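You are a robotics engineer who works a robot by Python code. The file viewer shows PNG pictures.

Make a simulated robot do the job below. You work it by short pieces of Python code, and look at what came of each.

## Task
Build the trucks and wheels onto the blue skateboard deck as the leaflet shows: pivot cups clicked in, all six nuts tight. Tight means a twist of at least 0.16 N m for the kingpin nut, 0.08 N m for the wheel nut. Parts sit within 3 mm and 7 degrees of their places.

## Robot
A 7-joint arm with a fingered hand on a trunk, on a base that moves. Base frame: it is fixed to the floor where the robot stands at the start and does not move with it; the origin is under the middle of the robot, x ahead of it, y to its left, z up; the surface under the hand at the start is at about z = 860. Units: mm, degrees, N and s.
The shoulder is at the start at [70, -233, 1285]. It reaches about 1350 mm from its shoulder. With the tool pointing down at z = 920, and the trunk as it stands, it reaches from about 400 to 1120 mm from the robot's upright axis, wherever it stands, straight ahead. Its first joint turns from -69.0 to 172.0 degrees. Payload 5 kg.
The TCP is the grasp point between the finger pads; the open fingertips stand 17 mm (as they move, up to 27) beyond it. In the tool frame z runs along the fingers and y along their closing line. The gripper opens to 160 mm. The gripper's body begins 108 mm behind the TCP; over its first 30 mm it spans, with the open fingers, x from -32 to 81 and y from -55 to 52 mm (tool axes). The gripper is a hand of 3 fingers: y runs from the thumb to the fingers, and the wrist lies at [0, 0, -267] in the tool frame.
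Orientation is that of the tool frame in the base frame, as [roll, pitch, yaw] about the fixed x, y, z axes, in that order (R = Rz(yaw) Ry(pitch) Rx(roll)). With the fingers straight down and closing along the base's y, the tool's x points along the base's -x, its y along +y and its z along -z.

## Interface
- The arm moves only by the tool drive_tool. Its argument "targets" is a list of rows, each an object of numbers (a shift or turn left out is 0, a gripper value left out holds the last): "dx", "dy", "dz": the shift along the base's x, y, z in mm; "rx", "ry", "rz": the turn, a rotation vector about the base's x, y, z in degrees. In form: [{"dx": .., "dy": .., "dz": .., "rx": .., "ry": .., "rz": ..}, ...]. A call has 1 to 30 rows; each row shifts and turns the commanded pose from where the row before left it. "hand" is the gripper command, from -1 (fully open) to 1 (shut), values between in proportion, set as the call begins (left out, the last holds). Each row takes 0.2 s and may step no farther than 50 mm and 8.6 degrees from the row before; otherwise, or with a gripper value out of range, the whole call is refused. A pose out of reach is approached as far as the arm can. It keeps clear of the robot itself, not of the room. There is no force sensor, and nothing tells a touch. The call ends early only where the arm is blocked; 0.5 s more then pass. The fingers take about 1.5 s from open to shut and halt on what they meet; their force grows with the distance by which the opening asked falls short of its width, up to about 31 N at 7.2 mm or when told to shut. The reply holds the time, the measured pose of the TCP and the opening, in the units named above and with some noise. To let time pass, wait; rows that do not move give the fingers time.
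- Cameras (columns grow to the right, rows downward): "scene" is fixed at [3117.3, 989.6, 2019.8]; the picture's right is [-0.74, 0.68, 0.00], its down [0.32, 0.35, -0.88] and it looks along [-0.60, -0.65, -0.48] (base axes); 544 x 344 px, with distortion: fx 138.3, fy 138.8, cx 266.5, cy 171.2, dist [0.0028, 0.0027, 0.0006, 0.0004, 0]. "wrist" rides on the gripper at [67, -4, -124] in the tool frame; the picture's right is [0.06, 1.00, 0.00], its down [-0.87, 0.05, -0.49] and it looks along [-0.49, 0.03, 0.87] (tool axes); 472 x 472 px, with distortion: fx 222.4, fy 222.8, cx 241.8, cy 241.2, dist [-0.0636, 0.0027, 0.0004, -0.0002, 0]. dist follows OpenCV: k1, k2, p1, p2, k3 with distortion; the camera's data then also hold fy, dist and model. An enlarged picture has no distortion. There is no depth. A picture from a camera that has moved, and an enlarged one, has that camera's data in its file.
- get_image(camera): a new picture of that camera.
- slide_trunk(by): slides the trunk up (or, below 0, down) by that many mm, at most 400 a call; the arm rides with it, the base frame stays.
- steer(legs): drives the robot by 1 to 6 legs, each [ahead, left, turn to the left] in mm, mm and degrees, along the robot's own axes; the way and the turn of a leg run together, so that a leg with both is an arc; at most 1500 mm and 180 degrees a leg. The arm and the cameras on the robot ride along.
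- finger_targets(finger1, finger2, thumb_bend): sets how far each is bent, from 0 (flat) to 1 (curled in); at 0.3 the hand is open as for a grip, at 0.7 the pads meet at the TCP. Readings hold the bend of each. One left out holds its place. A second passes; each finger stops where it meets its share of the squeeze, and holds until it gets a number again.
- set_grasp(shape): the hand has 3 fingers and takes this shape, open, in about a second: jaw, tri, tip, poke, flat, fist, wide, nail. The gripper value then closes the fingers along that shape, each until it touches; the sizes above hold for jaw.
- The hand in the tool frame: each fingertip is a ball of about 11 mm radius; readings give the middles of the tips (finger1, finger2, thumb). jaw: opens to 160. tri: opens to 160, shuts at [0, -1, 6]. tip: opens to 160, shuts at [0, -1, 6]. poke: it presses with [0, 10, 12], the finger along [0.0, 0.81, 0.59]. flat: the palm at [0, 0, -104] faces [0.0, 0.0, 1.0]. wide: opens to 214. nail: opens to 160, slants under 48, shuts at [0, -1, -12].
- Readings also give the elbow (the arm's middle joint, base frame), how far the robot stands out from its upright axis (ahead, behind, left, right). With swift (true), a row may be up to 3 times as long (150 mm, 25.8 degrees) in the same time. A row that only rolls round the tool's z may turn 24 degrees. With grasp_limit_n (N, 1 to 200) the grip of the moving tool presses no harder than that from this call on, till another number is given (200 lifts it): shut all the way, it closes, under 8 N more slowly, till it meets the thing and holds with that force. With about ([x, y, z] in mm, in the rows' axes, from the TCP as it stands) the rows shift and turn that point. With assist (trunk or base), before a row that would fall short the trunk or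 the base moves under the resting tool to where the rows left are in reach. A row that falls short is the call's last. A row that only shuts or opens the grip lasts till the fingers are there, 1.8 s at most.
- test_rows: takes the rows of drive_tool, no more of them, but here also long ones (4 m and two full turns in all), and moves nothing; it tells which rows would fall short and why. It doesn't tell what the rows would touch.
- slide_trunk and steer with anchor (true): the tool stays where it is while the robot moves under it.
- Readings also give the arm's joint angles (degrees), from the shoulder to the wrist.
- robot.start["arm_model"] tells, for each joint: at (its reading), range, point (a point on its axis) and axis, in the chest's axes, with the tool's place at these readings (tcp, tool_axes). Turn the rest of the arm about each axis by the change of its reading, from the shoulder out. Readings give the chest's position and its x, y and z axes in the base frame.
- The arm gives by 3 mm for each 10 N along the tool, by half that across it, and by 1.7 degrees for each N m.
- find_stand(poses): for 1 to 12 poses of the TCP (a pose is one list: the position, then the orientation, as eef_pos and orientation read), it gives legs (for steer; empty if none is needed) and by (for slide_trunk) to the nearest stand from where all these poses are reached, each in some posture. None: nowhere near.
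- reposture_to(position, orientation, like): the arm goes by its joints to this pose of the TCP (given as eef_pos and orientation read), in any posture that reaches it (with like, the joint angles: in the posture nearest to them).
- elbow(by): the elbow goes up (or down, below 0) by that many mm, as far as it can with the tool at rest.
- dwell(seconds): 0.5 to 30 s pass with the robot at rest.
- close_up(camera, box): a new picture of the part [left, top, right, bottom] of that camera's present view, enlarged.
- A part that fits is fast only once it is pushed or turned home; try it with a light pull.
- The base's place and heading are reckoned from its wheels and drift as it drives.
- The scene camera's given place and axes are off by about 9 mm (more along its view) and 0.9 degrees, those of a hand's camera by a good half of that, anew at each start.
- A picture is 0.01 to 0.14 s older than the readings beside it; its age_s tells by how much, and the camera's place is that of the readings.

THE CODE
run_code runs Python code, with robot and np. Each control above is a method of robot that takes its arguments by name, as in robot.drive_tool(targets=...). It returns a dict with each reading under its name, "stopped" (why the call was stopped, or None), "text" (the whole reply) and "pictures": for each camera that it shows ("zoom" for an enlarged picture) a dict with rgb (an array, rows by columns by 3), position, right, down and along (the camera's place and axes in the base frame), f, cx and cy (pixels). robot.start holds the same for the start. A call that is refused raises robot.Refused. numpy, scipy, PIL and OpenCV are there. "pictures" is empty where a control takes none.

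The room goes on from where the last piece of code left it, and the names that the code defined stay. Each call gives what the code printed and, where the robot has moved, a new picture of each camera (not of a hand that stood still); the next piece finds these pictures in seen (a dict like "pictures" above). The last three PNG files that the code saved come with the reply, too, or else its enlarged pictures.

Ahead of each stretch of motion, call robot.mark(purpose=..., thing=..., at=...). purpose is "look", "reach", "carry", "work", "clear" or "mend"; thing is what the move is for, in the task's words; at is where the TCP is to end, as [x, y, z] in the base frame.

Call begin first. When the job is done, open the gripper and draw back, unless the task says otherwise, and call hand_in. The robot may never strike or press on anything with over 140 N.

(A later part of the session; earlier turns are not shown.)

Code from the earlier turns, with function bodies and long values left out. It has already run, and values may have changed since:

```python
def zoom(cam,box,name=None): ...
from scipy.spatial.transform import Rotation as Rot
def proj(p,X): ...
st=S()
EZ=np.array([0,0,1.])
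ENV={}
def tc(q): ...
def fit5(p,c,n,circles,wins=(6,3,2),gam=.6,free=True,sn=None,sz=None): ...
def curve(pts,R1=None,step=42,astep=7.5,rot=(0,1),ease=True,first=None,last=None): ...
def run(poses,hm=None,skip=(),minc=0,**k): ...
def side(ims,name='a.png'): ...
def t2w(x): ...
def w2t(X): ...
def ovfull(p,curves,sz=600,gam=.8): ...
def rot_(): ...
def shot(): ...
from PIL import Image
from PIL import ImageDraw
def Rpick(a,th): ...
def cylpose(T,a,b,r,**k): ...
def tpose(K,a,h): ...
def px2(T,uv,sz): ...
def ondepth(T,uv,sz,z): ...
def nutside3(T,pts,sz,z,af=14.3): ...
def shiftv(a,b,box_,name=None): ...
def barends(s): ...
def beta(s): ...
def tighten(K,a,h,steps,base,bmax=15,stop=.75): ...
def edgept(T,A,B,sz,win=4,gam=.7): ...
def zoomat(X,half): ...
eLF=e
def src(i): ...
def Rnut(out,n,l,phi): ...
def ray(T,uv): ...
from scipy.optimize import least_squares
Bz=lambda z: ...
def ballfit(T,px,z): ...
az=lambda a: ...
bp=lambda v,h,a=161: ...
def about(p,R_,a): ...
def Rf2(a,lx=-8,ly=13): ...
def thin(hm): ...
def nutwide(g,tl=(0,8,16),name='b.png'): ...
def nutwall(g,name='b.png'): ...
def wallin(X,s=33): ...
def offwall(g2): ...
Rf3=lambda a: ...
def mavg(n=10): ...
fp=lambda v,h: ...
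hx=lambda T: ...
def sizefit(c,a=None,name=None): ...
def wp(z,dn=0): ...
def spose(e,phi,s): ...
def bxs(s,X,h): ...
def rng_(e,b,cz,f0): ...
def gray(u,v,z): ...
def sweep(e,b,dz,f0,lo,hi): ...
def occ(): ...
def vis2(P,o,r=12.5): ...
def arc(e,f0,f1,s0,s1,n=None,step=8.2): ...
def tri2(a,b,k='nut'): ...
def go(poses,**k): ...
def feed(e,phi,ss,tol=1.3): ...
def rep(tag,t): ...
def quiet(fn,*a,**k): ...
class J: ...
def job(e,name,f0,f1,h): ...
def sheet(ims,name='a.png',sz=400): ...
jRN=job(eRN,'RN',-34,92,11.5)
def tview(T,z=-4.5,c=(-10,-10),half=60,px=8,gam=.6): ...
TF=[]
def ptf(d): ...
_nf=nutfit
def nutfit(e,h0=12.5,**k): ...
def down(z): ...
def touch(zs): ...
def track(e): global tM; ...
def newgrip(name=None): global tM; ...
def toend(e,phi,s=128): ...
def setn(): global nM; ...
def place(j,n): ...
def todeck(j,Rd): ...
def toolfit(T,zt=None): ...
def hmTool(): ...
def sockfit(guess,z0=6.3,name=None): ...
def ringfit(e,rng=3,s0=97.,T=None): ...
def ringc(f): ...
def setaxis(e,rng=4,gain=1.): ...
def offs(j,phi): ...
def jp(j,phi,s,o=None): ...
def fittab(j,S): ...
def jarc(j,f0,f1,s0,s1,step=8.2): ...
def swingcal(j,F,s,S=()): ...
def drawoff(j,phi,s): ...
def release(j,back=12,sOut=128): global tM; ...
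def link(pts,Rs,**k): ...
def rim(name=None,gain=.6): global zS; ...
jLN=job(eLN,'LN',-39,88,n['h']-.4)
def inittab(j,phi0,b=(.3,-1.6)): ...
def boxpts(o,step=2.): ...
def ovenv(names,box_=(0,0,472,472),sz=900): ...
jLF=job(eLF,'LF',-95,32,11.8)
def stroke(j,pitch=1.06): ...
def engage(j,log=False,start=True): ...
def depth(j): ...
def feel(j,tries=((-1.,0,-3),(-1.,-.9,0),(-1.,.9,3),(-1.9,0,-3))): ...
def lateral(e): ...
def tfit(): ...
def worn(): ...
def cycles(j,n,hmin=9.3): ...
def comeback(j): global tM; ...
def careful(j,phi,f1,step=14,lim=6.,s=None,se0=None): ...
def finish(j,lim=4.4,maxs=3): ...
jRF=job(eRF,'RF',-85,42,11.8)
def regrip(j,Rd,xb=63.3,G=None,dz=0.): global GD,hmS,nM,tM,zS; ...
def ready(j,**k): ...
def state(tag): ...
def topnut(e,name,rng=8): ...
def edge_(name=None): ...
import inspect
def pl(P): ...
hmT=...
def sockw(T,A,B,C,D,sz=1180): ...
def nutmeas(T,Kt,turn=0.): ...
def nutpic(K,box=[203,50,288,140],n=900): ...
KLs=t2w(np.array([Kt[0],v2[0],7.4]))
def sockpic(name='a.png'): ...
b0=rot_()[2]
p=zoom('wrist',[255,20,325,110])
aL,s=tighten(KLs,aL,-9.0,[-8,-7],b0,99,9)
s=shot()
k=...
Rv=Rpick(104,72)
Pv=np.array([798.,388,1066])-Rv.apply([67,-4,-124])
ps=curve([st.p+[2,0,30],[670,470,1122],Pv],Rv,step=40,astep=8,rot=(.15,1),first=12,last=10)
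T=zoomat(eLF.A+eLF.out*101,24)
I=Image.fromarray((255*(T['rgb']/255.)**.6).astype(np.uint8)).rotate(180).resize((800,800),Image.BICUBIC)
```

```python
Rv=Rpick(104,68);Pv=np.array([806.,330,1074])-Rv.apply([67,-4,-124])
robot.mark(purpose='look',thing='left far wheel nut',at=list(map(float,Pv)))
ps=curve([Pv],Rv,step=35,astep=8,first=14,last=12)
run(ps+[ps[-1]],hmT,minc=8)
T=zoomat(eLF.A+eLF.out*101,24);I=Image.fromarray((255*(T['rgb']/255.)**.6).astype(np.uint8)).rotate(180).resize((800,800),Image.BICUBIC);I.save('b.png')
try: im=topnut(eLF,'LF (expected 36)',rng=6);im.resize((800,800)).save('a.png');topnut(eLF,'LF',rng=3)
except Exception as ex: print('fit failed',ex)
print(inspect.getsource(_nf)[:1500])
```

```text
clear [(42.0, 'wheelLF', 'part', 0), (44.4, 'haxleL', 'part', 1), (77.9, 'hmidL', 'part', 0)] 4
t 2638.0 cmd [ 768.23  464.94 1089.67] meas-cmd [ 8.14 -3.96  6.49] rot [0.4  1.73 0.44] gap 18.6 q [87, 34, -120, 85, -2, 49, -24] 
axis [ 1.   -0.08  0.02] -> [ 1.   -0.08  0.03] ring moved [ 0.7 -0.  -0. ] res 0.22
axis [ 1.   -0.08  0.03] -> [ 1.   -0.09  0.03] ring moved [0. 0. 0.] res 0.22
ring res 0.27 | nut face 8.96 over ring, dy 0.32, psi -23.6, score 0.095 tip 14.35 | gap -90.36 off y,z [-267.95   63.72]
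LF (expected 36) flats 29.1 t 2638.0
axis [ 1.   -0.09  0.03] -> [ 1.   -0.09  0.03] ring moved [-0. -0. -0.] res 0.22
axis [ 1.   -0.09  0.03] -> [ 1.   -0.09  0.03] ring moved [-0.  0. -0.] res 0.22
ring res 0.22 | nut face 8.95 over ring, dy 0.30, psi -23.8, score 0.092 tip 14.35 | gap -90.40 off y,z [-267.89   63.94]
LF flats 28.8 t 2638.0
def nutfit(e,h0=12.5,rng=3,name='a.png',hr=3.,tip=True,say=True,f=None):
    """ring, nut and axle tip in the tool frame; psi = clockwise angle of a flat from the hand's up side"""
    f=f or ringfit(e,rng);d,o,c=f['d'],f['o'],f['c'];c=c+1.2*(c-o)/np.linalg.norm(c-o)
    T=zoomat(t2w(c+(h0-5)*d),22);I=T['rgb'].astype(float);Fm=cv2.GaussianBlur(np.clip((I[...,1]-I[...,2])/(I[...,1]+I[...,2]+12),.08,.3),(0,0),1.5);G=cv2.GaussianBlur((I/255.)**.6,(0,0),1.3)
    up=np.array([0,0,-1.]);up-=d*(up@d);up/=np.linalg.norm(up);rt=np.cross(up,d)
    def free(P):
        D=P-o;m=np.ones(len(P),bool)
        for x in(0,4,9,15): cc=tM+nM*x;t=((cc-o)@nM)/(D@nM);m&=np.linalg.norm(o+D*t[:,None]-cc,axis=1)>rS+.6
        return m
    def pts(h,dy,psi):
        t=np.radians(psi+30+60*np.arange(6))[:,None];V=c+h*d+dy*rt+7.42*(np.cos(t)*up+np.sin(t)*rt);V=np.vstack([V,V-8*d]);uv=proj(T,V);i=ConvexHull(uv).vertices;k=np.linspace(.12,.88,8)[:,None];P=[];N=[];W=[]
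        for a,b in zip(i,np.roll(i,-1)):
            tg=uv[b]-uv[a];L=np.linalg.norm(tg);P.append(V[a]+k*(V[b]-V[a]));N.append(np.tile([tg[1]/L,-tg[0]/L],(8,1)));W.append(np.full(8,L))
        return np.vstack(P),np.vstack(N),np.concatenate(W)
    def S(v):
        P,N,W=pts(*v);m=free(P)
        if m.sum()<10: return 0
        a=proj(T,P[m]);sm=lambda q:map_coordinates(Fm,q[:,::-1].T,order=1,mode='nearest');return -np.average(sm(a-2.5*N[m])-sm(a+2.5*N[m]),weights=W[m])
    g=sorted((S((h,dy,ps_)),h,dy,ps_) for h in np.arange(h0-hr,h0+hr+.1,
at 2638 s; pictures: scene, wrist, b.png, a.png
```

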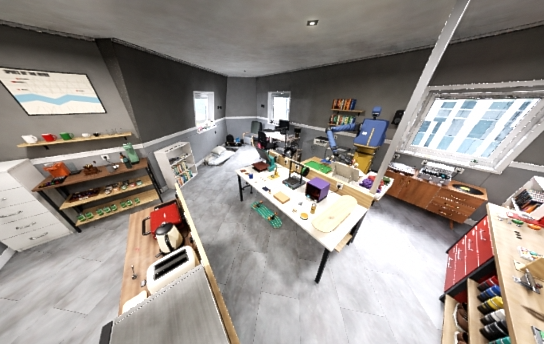

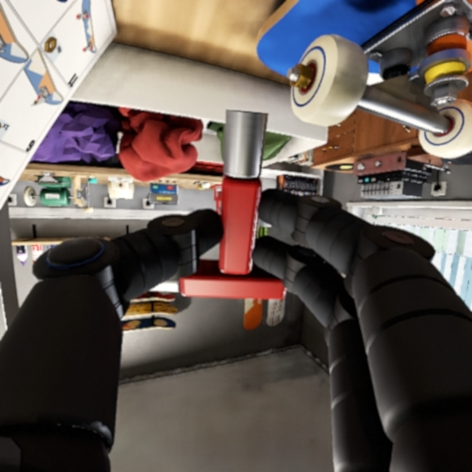

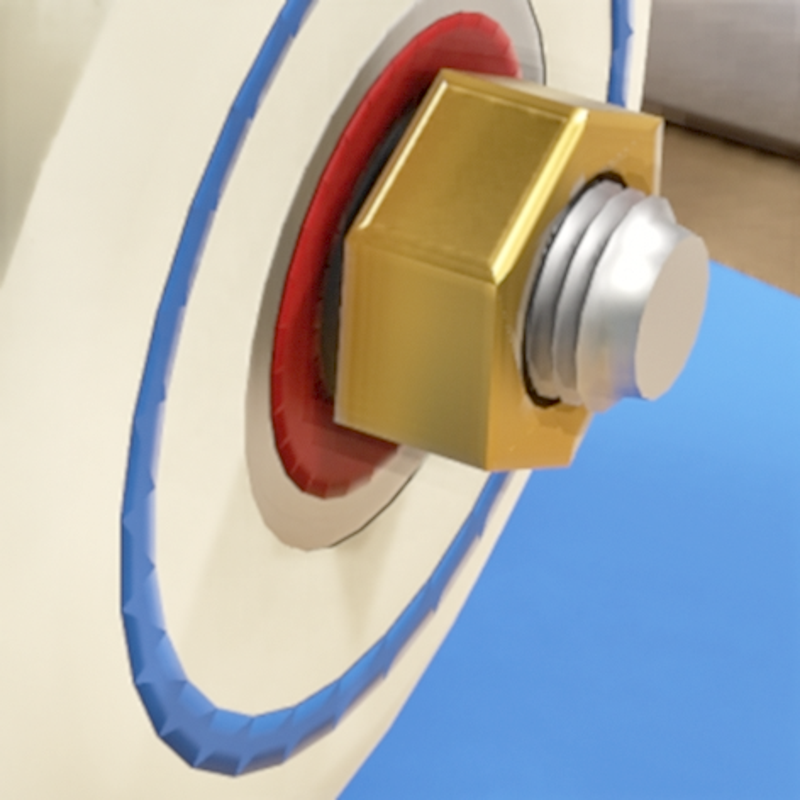

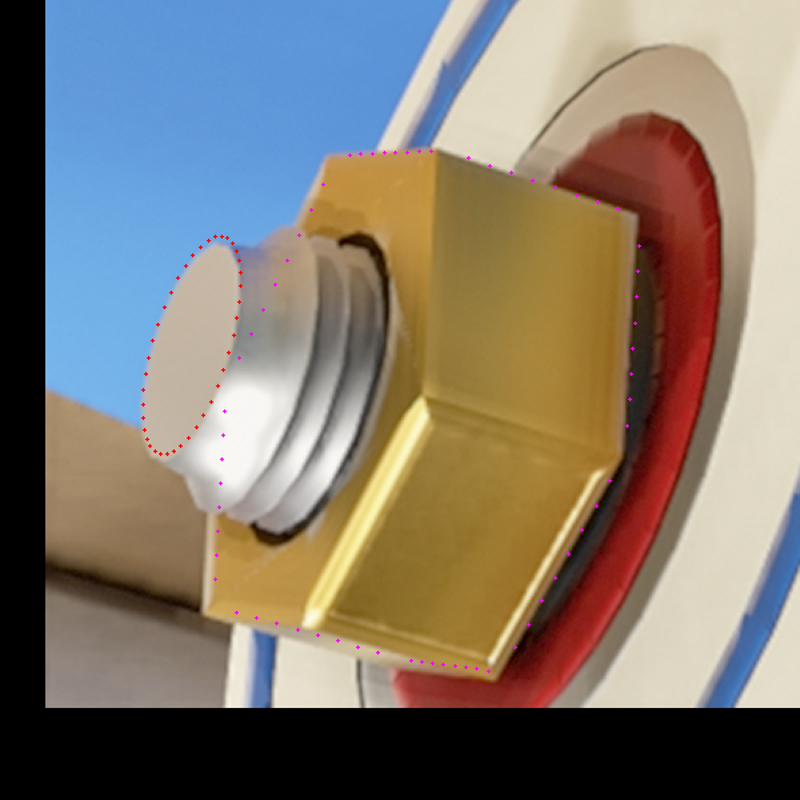

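```python
Tn=zoomat(eLF.A+eLF.out*101,24) if False else T
cp=np.array([(443,70),(344,237),(334,420),(583,110),(492,280),(487,470),(571,467),(663,117)],float);cp=799-cp
uvs=(cp+.5)*Tn['rgb'].shape[1]/800-.5
idx=[(0,0),(-1,0),(-2,0),(0,1),(-1,1),(-2,1),(-3,1),(1,1)]
def cmodel(v,sg):
    out=np.array([1,v[3],v[4]]);out/=np.linalg.norm(out);W=EZ-out*out[2];W/=np.linalg.norm(W);rt=np.cross(W,out)
    C=eLF.A+eLF.out*106+v[:3]
    return np.array([C+(fr-1)*v[6]*out+7.42*(np.cos(np.radians(v[5]+30+sg*60*k))*W+np.sin(np.radians(v[5]+30+sg*60*k))*rt) for k,fr in idx])
for fix in(0,1):
    r=min((least_squares(lambda v:np.r_[(proj(Tn,np.array([w2t(x) for x in cmodel(v,sg)]))-uvs).ravel(),(v[3:5]-eLF.out[1:])*(300 if fix else 1)],[0,0,0,-.08,.02,a0_,8]) for sg in(1,-1) for a0_ in(-60,-30,0,30)),key=lambda r:r.cost);print(r.x.round(2),r.x[5]%60,r.cost)
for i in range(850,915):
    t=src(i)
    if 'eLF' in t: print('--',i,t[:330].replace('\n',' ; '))
```

```text
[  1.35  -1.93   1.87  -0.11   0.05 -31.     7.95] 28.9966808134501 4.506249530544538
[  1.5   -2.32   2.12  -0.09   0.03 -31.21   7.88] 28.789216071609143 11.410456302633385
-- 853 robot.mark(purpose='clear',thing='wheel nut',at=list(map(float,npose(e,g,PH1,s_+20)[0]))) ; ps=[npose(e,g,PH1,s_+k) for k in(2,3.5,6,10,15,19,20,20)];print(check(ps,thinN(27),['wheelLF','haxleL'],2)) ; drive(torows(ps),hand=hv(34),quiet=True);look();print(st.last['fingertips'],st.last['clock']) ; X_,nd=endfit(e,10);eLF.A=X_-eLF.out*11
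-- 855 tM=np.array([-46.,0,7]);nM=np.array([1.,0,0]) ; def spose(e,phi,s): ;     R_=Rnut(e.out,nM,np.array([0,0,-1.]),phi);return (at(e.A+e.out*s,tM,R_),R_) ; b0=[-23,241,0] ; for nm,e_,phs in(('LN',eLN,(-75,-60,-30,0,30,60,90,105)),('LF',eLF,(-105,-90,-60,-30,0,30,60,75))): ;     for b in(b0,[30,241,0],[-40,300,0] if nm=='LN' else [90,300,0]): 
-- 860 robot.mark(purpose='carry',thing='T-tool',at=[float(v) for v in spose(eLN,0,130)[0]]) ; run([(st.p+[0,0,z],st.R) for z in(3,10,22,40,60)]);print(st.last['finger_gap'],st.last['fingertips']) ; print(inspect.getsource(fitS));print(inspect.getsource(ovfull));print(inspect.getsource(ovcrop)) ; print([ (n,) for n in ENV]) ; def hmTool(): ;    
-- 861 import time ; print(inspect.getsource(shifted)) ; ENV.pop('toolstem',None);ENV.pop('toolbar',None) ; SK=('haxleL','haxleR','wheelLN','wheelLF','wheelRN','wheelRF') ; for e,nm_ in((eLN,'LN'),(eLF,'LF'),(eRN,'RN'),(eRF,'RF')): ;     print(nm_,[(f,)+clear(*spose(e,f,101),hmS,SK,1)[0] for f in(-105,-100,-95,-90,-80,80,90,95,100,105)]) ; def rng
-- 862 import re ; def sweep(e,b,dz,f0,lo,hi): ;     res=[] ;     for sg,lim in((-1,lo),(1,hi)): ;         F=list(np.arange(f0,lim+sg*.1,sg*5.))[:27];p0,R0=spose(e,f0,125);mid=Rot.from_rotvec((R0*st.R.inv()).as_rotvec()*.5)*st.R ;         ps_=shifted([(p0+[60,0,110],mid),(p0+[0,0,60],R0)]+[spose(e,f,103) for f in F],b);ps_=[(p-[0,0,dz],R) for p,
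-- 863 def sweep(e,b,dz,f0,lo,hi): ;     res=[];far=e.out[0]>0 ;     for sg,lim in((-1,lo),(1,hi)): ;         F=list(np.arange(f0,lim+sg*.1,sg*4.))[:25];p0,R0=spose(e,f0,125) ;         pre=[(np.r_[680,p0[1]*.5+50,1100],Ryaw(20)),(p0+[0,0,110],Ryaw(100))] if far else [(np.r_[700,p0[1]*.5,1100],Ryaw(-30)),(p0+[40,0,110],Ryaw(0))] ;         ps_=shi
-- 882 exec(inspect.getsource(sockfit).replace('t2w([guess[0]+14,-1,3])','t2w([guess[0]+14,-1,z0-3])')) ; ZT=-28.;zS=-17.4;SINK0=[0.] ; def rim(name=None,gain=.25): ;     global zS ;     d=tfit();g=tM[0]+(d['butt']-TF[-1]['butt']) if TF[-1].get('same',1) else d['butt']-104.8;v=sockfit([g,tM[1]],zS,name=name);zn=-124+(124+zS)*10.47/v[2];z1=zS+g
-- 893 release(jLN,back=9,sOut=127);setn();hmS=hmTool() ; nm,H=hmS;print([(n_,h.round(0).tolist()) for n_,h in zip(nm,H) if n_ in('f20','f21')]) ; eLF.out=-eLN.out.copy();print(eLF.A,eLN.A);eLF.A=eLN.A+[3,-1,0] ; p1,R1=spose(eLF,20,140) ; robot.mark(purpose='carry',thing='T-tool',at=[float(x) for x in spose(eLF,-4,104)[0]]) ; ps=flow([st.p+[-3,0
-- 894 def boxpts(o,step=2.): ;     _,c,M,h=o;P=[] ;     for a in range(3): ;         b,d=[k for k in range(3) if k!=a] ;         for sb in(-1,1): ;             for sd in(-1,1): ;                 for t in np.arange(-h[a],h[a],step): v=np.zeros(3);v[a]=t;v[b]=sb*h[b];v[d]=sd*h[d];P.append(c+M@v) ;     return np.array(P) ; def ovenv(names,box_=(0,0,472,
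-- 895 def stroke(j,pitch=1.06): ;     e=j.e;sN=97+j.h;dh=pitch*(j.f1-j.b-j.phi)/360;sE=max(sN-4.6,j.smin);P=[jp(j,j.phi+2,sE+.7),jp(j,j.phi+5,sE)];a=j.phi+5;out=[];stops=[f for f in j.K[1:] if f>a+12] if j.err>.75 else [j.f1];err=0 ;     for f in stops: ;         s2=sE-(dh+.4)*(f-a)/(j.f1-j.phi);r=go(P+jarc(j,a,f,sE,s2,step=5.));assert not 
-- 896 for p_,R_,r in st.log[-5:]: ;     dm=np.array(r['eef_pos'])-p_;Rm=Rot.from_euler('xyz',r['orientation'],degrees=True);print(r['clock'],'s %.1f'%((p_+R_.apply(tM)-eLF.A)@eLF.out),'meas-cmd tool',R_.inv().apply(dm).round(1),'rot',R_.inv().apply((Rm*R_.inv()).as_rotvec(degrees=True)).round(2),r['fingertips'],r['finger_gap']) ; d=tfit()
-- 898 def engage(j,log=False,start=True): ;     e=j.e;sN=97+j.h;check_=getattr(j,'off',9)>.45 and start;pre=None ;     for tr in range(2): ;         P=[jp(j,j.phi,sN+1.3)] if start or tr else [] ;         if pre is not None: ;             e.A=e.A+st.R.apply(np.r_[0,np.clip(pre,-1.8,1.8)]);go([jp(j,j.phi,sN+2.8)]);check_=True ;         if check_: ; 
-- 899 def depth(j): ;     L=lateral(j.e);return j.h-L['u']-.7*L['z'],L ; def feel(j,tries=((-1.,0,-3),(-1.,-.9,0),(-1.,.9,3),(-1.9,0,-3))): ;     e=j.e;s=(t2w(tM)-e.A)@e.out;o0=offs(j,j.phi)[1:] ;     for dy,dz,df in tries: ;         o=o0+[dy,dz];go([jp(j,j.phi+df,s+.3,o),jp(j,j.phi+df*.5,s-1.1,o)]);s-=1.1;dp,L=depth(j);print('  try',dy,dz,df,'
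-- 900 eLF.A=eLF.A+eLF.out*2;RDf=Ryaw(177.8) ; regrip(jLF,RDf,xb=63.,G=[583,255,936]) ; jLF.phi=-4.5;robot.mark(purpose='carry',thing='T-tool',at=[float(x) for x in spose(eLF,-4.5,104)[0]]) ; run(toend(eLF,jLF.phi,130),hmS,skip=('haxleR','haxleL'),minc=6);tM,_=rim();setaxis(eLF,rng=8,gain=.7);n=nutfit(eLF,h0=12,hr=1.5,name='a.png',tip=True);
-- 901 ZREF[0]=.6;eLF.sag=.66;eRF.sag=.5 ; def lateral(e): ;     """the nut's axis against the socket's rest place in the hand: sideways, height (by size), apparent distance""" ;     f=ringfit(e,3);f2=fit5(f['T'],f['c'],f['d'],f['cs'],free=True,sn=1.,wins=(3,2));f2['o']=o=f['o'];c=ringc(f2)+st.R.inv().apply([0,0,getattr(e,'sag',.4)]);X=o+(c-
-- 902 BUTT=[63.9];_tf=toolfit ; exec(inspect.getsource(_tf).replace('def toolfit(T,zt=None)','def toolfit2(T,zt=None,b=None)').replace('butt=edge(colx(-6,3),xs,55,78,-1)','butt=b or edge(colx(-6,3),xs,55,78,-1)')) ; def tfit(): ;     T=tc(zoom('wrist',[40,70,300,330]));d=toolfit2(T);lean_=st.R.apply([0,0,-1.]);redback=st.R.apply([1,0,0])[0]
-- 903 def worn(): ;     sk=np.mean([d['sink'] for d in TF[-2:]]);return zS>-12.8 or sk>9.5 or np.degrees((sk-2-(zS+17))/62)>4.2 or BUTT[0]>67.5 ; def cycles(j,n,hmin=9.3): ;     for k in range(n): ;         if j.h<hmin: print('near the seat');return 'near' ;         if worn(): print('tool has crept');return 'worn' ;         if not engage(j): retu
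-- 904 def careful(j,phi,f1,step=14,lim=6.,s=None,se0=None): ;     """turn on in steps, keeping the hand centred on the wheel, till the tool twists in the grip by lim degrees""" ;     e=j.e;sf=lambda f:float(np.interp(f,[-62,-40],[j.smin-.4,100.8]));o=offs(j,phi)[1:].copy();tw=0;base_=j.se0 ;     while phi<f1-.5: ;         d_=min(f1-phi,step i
at 2638 s; pictures: none, as the robot has not moved
```

```python
print(list(TF[-1].keys()),len(TF),len(st.log));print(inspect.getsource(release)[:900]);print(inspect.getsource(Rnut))
print([(nm_,np.round(j.cur[0],1),np.round(j.cur[3],1),j.b) for nm_,j in(('LN',jLN),('LF',jLF),('RF',jRF),('RN',jRN)) if hasattr(j,'cur')])
se=np.array([d['se'] for d in TF]);
rows=[]
for p_,R_,r in st.log:
    if r['clock']<1900: continue
    x=R_.apply([1,0,0]);M=p_+R_.apply([-42,-.8,-15])
    if abs(x[0])>.97 and abs(M[2]-987)<9:
        out=x*1.;up=R_.apply([0,0,-1.]);W=EZ-out*out[2];phi=np.degrees(np.arctan2(np.cross(W,up)@-out,W@up));Rm=Rot.from_euler('xyz',r['orientation'],degrees=True)
        rows.append((r['clock'],('L' if M[1]>280 else 'R')+('F' if x[0]>0 else 'N'),phi,(Rm*R_.inv()).as_rotvec(degrees=True)@out,M[0]))
for nm_ in('RN','LN','LF','RF'):
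    rr=[x for x in rows if x[1]==nm_][-13:];print(nm_,' | '.join('%.0f: %.1f %.2f x%.0f'%(x[0],x[2],x[3],x[4]) for x in rr))
k=[i for i in range(5,len(se)-1) if se[i]<np.median(se[i-5:i-1])-2.5 and se[i+1]>se[i]]
for i in k[-12:]: print(i,se[i-6:i+3].round(1).tolist())
```

```text
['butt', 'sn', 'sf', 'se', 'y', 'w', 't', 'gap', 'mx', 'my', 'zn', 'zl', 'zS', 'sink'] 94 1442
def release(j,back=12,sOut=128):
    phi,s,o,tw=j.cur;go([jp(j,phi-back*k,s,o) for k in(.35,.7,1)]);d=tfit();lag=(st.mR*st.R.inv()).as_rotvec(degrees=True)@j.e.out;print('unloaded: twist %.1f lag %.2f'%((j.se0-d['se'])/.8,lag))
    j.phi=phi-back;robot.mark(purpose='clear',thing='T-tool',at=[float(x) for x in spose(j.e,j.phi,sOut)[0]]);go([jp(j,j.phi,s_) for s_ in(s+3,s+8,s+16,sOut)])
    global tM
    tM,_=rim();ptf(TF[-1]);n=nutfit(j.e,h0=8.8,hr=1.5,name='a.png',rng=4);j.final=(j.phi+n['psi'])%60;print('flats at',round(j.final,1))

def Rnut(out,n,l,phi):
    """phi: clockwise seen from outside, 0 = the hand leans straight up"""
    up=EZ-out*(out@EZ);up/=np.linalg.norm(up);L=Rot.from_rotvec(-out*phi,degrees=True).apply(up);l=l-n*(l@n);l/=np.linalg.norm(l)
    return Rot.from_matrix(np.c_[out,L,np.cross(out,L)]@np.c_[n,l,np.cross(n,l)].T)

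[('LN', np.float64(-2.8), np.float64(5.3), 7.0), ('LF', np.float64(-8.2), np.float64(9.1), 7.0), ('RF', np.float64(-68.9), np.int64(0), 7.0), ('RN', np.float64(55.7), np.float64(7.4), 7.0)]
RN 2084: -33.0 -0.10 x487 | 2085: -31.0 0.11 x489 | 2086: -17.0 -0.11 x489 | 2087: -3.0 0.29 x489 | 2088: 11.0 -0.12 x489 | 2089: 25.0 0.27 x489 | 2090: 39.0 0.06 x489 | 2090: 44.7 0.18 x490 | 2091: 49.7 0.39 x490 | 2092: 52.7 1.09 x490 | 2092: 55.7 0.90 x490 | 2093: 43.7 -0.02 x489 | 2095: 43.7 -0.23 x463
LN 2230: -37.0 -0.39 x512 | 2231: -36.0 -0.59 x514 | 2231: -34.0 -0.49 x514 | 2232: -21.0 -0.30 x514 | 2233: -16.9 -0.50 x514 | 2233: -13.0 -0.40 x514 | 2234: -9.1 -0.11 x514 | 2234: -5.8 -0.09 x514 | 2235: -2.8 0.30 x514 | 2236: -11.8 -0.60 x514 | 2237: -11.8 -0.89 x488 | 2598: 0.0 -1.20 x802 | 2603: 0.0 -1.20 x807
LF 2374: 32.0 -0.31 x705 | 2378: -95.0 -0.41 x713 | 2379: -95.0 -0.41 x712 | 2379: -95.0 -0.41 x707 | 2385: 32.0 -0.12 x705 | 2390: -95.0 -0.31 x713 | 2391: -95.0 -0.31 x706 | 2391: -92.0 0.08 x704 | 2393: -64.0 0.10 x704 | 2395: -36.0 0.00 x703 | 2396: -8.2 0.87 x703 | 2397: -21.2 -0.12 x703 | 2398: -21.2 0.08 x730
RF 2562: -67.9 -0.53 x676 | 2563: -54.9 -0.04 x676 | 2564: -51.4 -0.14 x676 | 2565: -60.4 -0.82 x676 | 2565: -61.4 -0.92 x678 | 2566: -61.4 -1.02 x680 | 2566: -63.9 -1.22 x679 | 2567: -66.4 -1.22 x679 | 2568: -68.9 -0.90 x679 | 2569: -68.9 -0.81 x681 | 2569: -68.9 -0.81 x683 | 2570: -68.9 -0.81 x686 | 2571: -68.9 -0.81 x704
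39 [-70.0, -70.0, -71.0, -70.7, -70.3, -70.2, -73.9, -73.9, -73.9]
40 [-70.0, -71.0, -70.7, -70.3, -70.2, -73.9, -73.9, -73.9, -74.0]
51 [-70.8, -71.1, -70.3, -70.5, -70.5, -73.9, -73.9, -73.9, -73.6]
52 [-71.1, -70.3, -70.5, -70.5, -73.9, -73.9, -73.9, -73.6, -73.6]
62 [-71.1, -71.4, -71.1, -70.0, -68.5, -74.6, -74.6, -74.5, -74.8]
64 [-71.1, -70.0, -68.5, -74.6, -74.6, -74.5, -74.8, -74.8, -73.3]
at 2638 s; pictures: none, as the robot has not moved
```

```python
tpS=np.array([63.0,-.3,8.2]);KR=np.array([581.,93.,989.]);aR=77.
for n_ in('wheelRN','wheelRF','wheelLN','wheelLF'): o=ENV[n_];ENV[n_]=(o[0],np.r_[o[1][:2],985.5])+tuple(o[2:])
P1=tpose(KR,aR,19)
robot.mark(purpose='carry',thing='T-tool',at=list(map(float,P1[0])))
ps=curve([[735,380,1112],[615,160,1122],P1[0]+[1,4,16],P1[0]],P1[1],step=45,astep=8.2,rot=(.05,.85),first=14,last=6)
run(ps+[ps[-1]],hmT,['floor'],minc=5)
p=zoom('wrist',[183,0,323,140]);T2=tc(p);I=(255*(p['rgb']/255.)**.7).astype(np.uint8);im=Image.fromarray(I).resize((1180,1180),Image.BICUBIC)
uv=(proj(T2,w2t(KR))+.5)*1180/472;d=ImageDraw.Draw(im);d.ellipse([uv[0]-4,uv[1]-4,uv[0]+4,uv[1]+4],fill=(255,0,0));im.save('a.png');print(uv,w2t(KR),beta(shot()))
```

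```text
clear [(10.5, 'kingR', 'part', 12), (22.3, 'hbodyR', 'part', 12), (22.7, 'stackR', 'part', 12)] 14
t 2641.5 cmd [ 578.86   85.08 1071.  ] meas-cmd [ 7.75 -3.86  7.3 ] rot [0.91 1.01 0.89] gap 18.6 q [67, 76, -118, 100, 29, 56, -22] 
[566.72 599.6 ] [82.  -0.3  8.2] 0.5145615513076883
at 2642 s; pictures: scene, wrist, a.png
```

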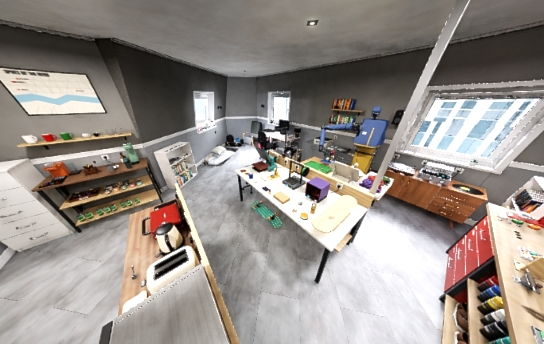

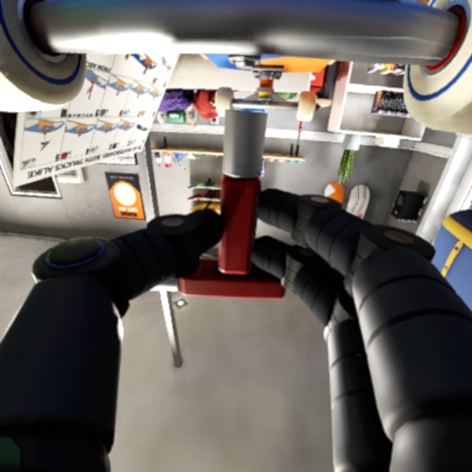

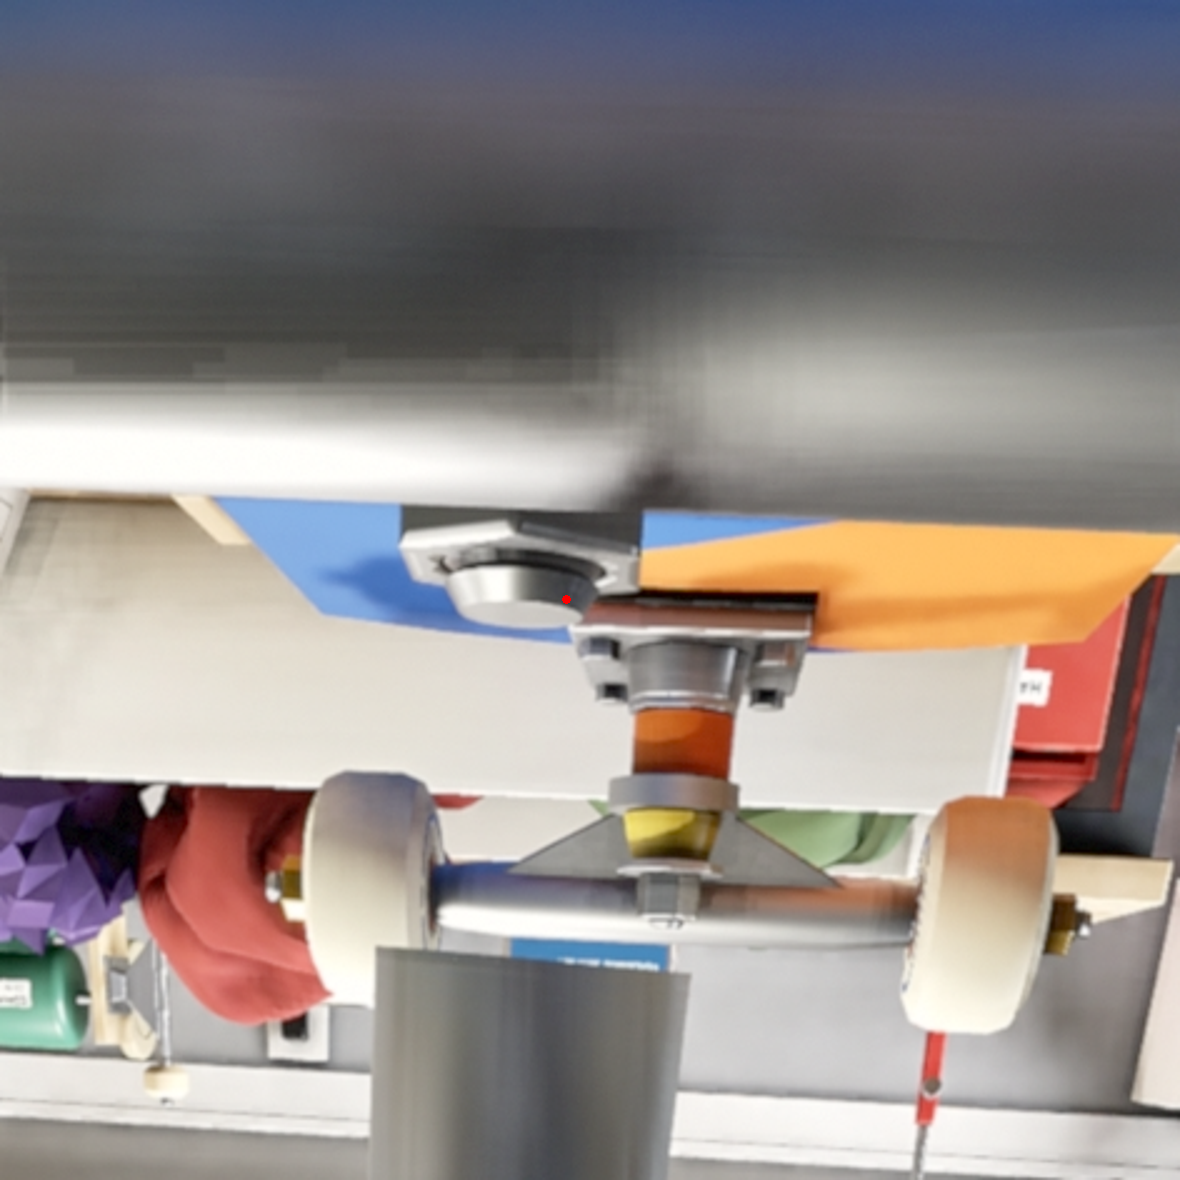

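```python
ps_=[zoom('wrist',[206,42,284,120]) for _ in range(5)];p=dict(ps_[0]);p['rgb']=np.mean([x['rgb'] for x in ps_],0).astype(np.uint8);T3=tc(p)
def conv(u,Ta,Tb): o,d=ray(Ta,*px2(Ta,u,1180));return (proj(Tb,o+d*130)+.5)*1180/472-.5
cv_=lambda u:conv(u,T2,T3)
pts=[edgept(T3,cv_((401,512)),cv_((400,536)),1180,3),cv_((513,521)),edgept(T3,cv_((643,517)),cv_((641,545)),1180,3)]
v=nutside3(T3,pts,1180,7.);zN=7+(8.13-v[2])/.067;v2=nutside3(T3,pts,1180,zN);print(np.round(pts,1),v,zN,v2)
Kt=ondepth(T3,cv_((521,613)),1180,zN);print('top',Kt)
g=fit5(T3,Kt,np.array([-1.,0,0]),[(3.8,0,None,0)],wins=(3,2,1.5),free=False,sz=30);print(g['c'],g['res'])
sw=sockw(T3,cv_((377,955)),cv_((376,975)),cv_((690,980)),cv_((688,1000)));print('socket',sw)
p4=zoom('wrist',[205,100,290,200]);T4=tc(p4);o2,c2=cylpose(T4,[35,-.9,8],[59,-.4,8],21.2/2,wins=(3,2,1.5),gam=1.);print(np.round(o2,2).tolist())
im=Image.fromarray((255*(p['rgb']/255.)**.7).astype(np.uint8)).resize((1180,1180),Image.BICUBIC);d=ImageDraw.Draw(im)
for u in pts: d.ellipse([u[0]-3,u[1]-3,u[0]+3,u[1]+3],fill=(255,0,0))
im.crop((290,100,890,700)).resize((1200,1200),Image.BICUBIC).save('a.png');ovfull(T4,c2).save('b.png')
```

```text
[[358.9 236. ]
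 [569.7 230.5]
 [812.4 249.3]] [-2.85 -6.1   8.09] 7.6161526880812325 [-2.85 -6.1   8.13]
top [81.04 -2.99  7.62]
[80.42 -3.12  4.45] 1.2632491157864325
socket (array([62.01, -0.76,  7.  ]), np.float64(20.922093176058368))
[[35.0, -0.95, 8.91], [47.0, -0.85, 9.26], [59.01, -0.75, 9.6]]
at 2642 s; pictures: a.png, b.png
```

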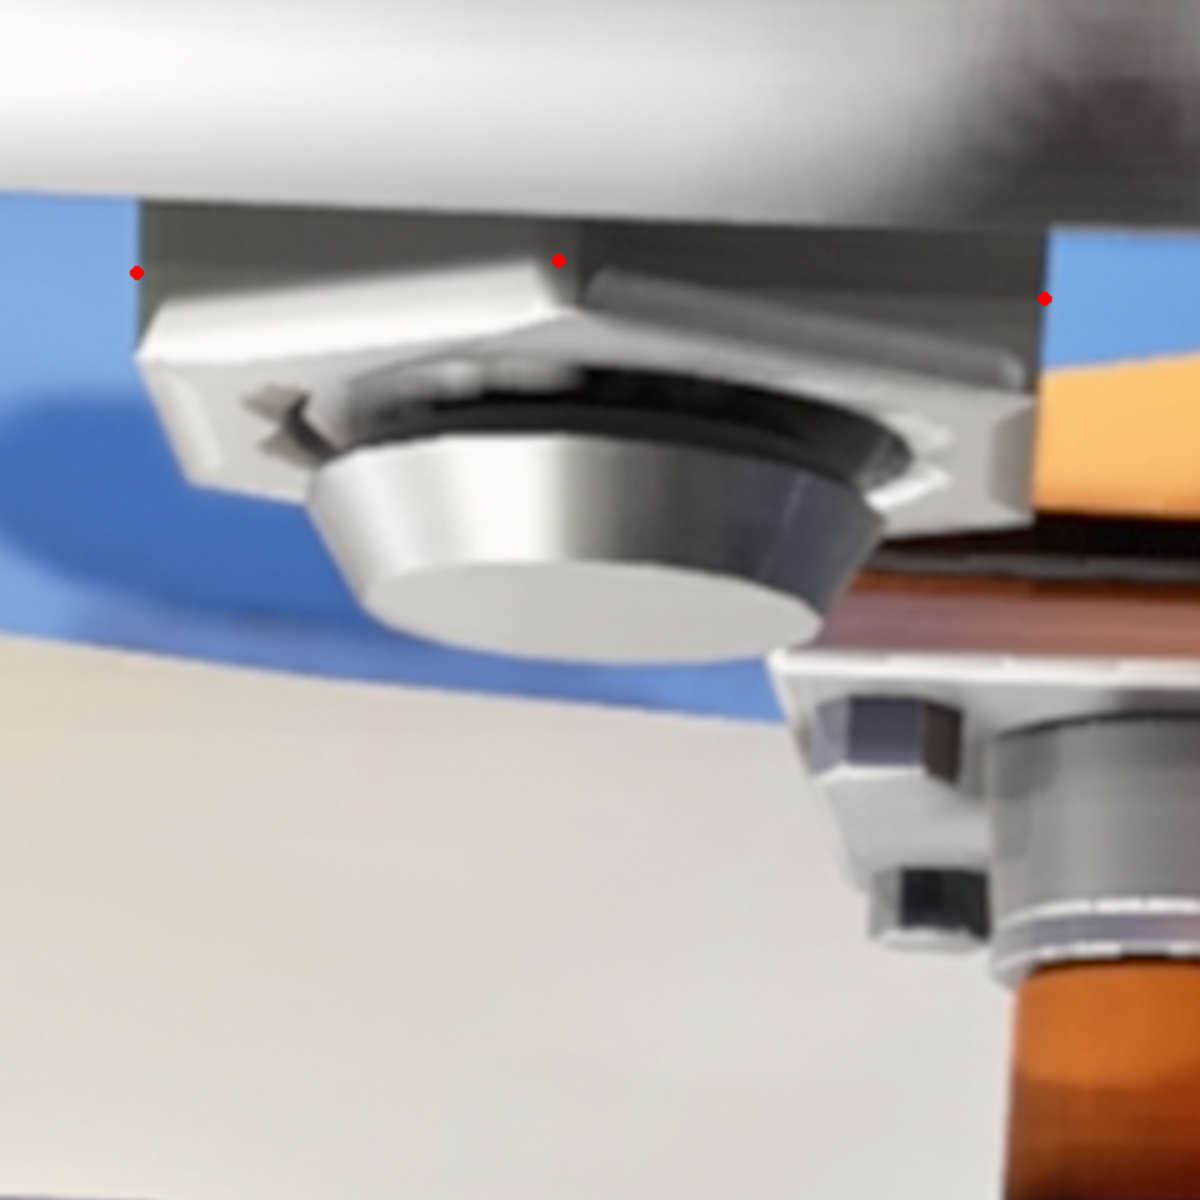

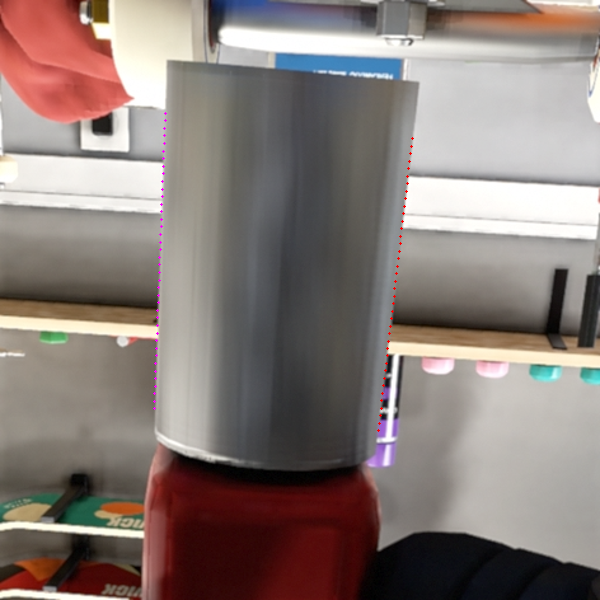

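```python
pts[1]=np.array([581.,231]);v=nutside3(T3,pts,1180,7.);zN=7+(8.13-v[2])/.067;v2=nutside3(T3,pts,1180,zN);print(v2,zN)
tpS=np.array([63.0,-.75,8.4]);KR=t2w(np.array([81.0,-2.95,7.4]));aR=77-.9*v2[1];print(KR,aR)
robot.mark(purpose='work',thing='kingpin nut',at=list(map(float,tpose(KR,aR,-8)[0])))
def hedge(u=(196,290)):
    T=tc(zoom('wrist',[150,20,340,170]));return T
run([tpose(KR,aR,h) for h in(15,9,5,3,3)]);s3=shot();m3=st.m-st.p;H3=hedge();print(barends(s3))
run([tpose(KR,aR,h) for h in(1,-.6,-2,-3.4,-4.8,-4.8)]);s4=shot();m4=st.m-st.p;H4=hedge();print(barends(s4),beta(s4),m4-m3)
p4=zoom('wrist',[205,100,290,200])
side([ovfull(H3,[proj(H3,np.array([81.-15,-.75,8.4]))[None]],700),ovfull(H4,[],700)])
for nm_,bx in(('wheel left',(5,70,110,170)),('wheel right',(400,70,470,170))):
    try: print(nm_,shiftv(s3,s4,bx))
    except Exception as ex: print(nm_,'no')
```

```text
[-3.13 -1.8   8.13] 8.291852753238338
[583.4   91.62 990.  ] 78.61635566795522
t 2642.6 cmd [ 581.01   83.54 1056.  ] meas-cmd [ 8.14 -4.19  6.78] rot [0.95 1.25 0.88] gap 18.6 q [66, 74, -118, 97, 30, 58, -22] 
[286.1  290.66]
t 2644.1 cmd [ 581.01   83.54 1048.2 ] meas-cmd [ 8.05 -3.93  6.29] rot [0.91 1.24 0.86] gap 18.6 q [65, 73, -117, 96, 31, 58, -22] 
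[286.99 291.26] 0.284656381920076 [-0.09  0.25 -0.5 ]
wheel left (array([ 5.96, 22.69], dtype=float32), 0.964)
wheel right (array([15.16, -5.83], dtype=float32), 0.338)
at 2644 s; pictures: scene, wrist, a.png
```

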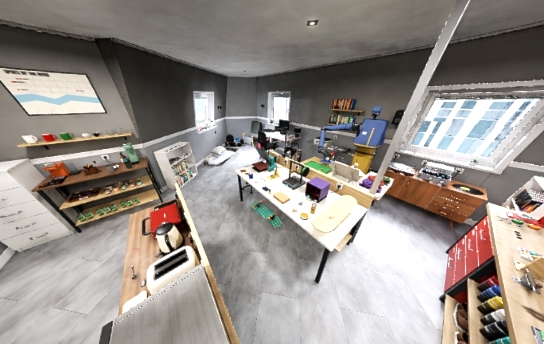

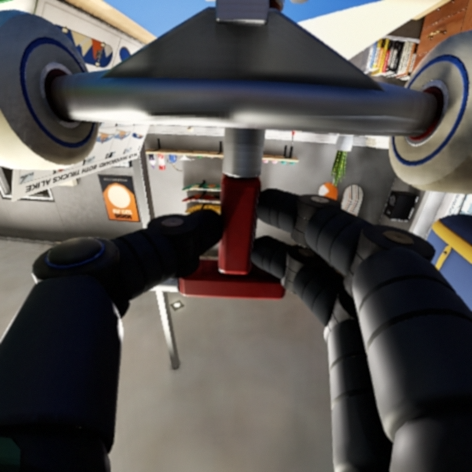

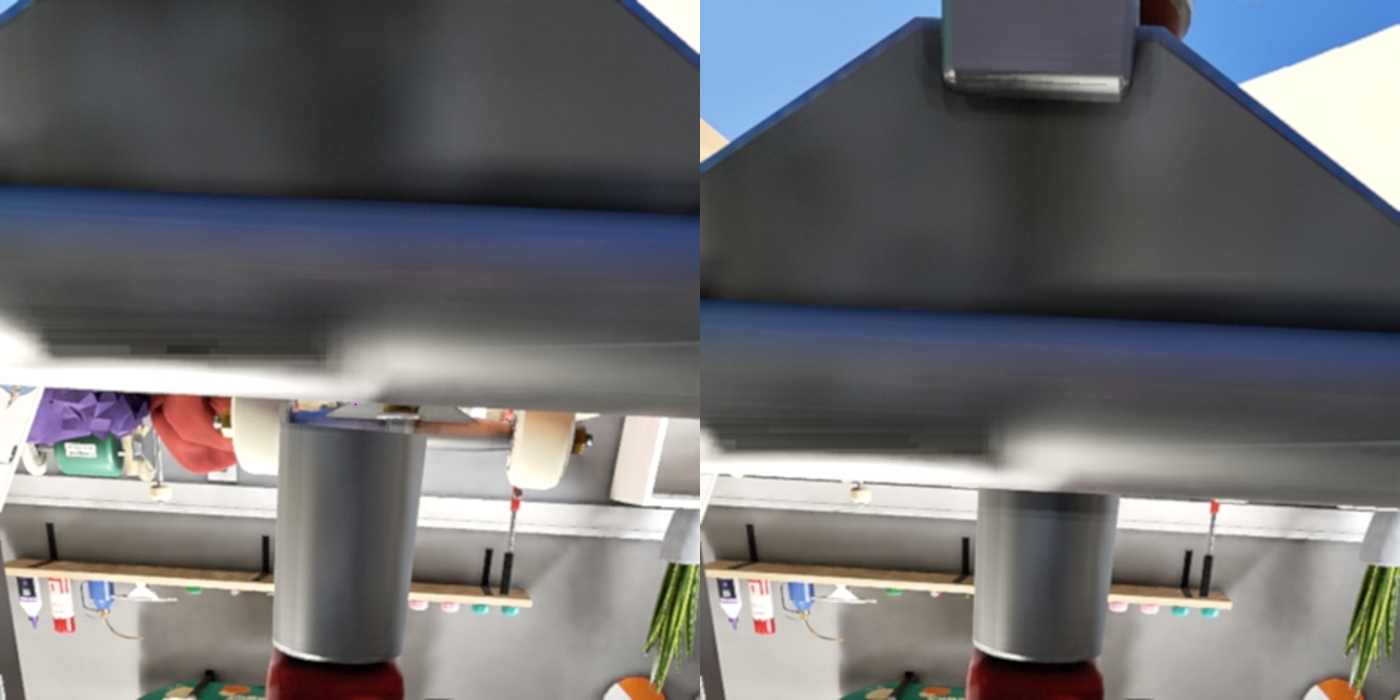

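```python
run([tpose(KR,aR,h) for h in(-6.6,-8.2)]);b0=rot_()[2];s=shot();print(beta(s),barends(s),b0)
assert (st.m-st.p)[2]<9.8
aR0=aR
aR,s=tighten(KR,aR,-8.2,[7,6,5,5,4,4,3],b0,13.,1.15)
ovfull(s['T'],[],800).save('a.png');print(st.last['fingertips'],st.last['bend'])
```

```text
t 2644.7 cmd [ 581.01   83.54 1044.8 ] meas-cmd [ 7.62 -3.65  6.39] rot [0.92 1.31 0.87] gap 18.6 q [65, 73, -117, 96, 32, 58, -21] 
0.645928969309433 [286.86 291.46] 0.87
a 71.6 lag 0.30 twist 5.9 [0.89 1.   1.17] [-6.  -8.2 -1.2] [[15.2, 16.8, 5.9], [-15.3, 16.5, 5.9], [-0.6, -21.1, 3.8]] 2645.7
a 65.6 lag 0.65 twist 9.9 [1.26 1.13 1.52] [-6.7 -7.2  0.4] [[14.6, 17.2, 4.3], [-15.6, 16.8, 4.9], [-0.1, -22.0, 5.0]] 2646.4
a 60.6 lag 0.39 twist 10.8 [0.82 0.87 1.26] [-5.9 -6.   0.1] [[14.6, 17.2, 4.3], [-15.6, 16.8, 4.9], [-0.1, -22.0, 5.0]] 2646.9
a 55.6 lag 0.47 twist 12.1 [1.19 0.85 1.34] [-6.8 -6.6  1.3] [[14.6, 17.2, 4.3], [-15.6, 16.8, 4.9], [-0.1, -22.0, 5.0]] 2647.6
a 51.6 lag 0.88 twist 12.3 [1.19 0.74 1.75] [-5.9 -7.   2.6] [[14.6, 17.2, 4.3], [-15.6, 16.8, 4.9], [-0.1, -22.0, 5.0]] 2648.1
a 47.6 lag 0.87 twist 12.1 [1.04 0.47 1.74] [-6.9 -7.6  1.9] [[14.6, 17.2, 4.3], [-15.6, 16.8, 4.9], [-0.1, -22.0, 5.0]] 2648.7
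a 44.6 lag 0.57 twist 12.8 [1.46 0.37 1.44] [-5.7 -8.4  1.8] [[14.6, 17.2, 4.3], [-15.6, 16.8, 4.9], [-0.1, -22.0, 5.0]] 2649.3
[[14.6, 17.2, 4.3], [-15.6, 16.8, 4.9], [-0.1, -22.0, 5.0]] [0.67, 0.68, 0.65]
at 2649 s; pictures: scene, wrist, a.png
```

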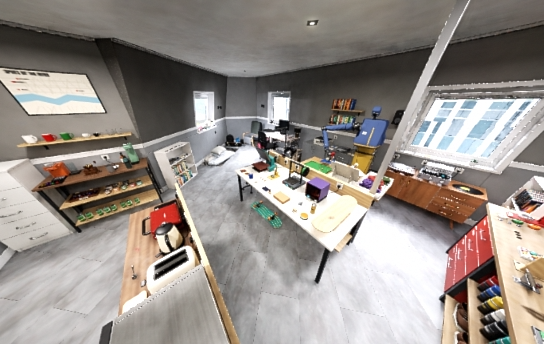

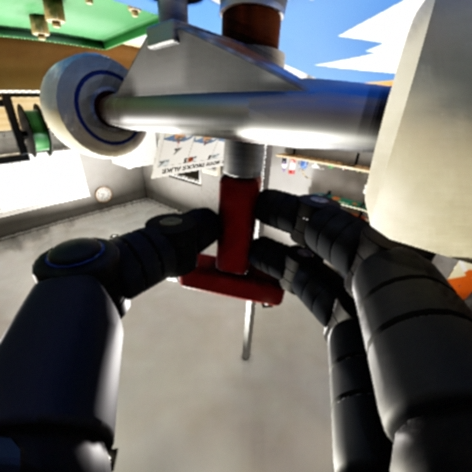

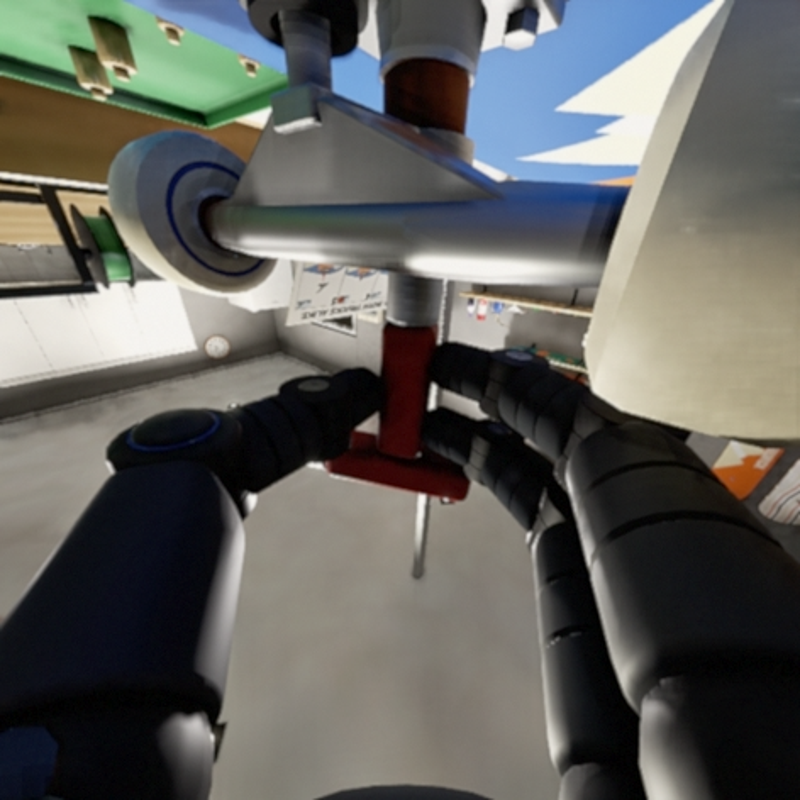

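```python
aR,s=tighten(KR,aR,-8.2,[-7,-6.2],b0,99,9)
robot.mark(purpose='clear',thing='kingpin nut',at=list(map(float,tpose(KR,aR,20)[0])))
run([tpose(KR,aR,h) for h in(-6,-2.5,2,6)]);s=shot();print(barends(s),beta(s))
ok=abs(barends(s).mean()-288.8)<2 and (st.m-st.p)[2]>4
if ok:
    run([tpose(KR,aR,h) for h in(13,21,24)])
p=zoom('wrist',[183,0,323,140]);T2=tc(p);Image.fromarray((255*(p['rgb']/255.)**.7).astype(np.uint8)).resize((1180,1180),Image.BICUBIC).save('a.png')
```

```text
a 51.6 lag 0.27 twist 8.3 [1.27 0.5  1.14] [-6.1 -8.3  1.4] [[14.5, 17.8, 6.7], [-15.3, 17.1, 4.2], [0.0, -20.6, 3.5]] 2649.9
a 57.8 lag 0.11 twist 1.9 [1.24 0.5  0.98] [-6.6 -8.6  2.1] [[14.7, 19.1, 5.6], [-15.5, 18.4, 5.8], [0.0, -20.4, 4.0]] 2650.7
t 2651.8 cmd [ 578.29   84.91 1059.  ] meas-cmd [ 7.73 -4.41  6.27] rot [1.11 0.47 0.85] gap 18.5 q [58, 79, -115, 108, 39, 36, -25] 
[285.79 290.95] 1.2588648259556354
t 2652.8 cmd [ 578.29   84.91 1077.  ] meas-cmd [ 8.23 -5.09  7.91] rot [1.2  0.58 0.87] gap 18.5 q [59, 80, -114, 110, 37, 36, -25] 
at 2653 s; pictures: scene, wrist, a.png
```

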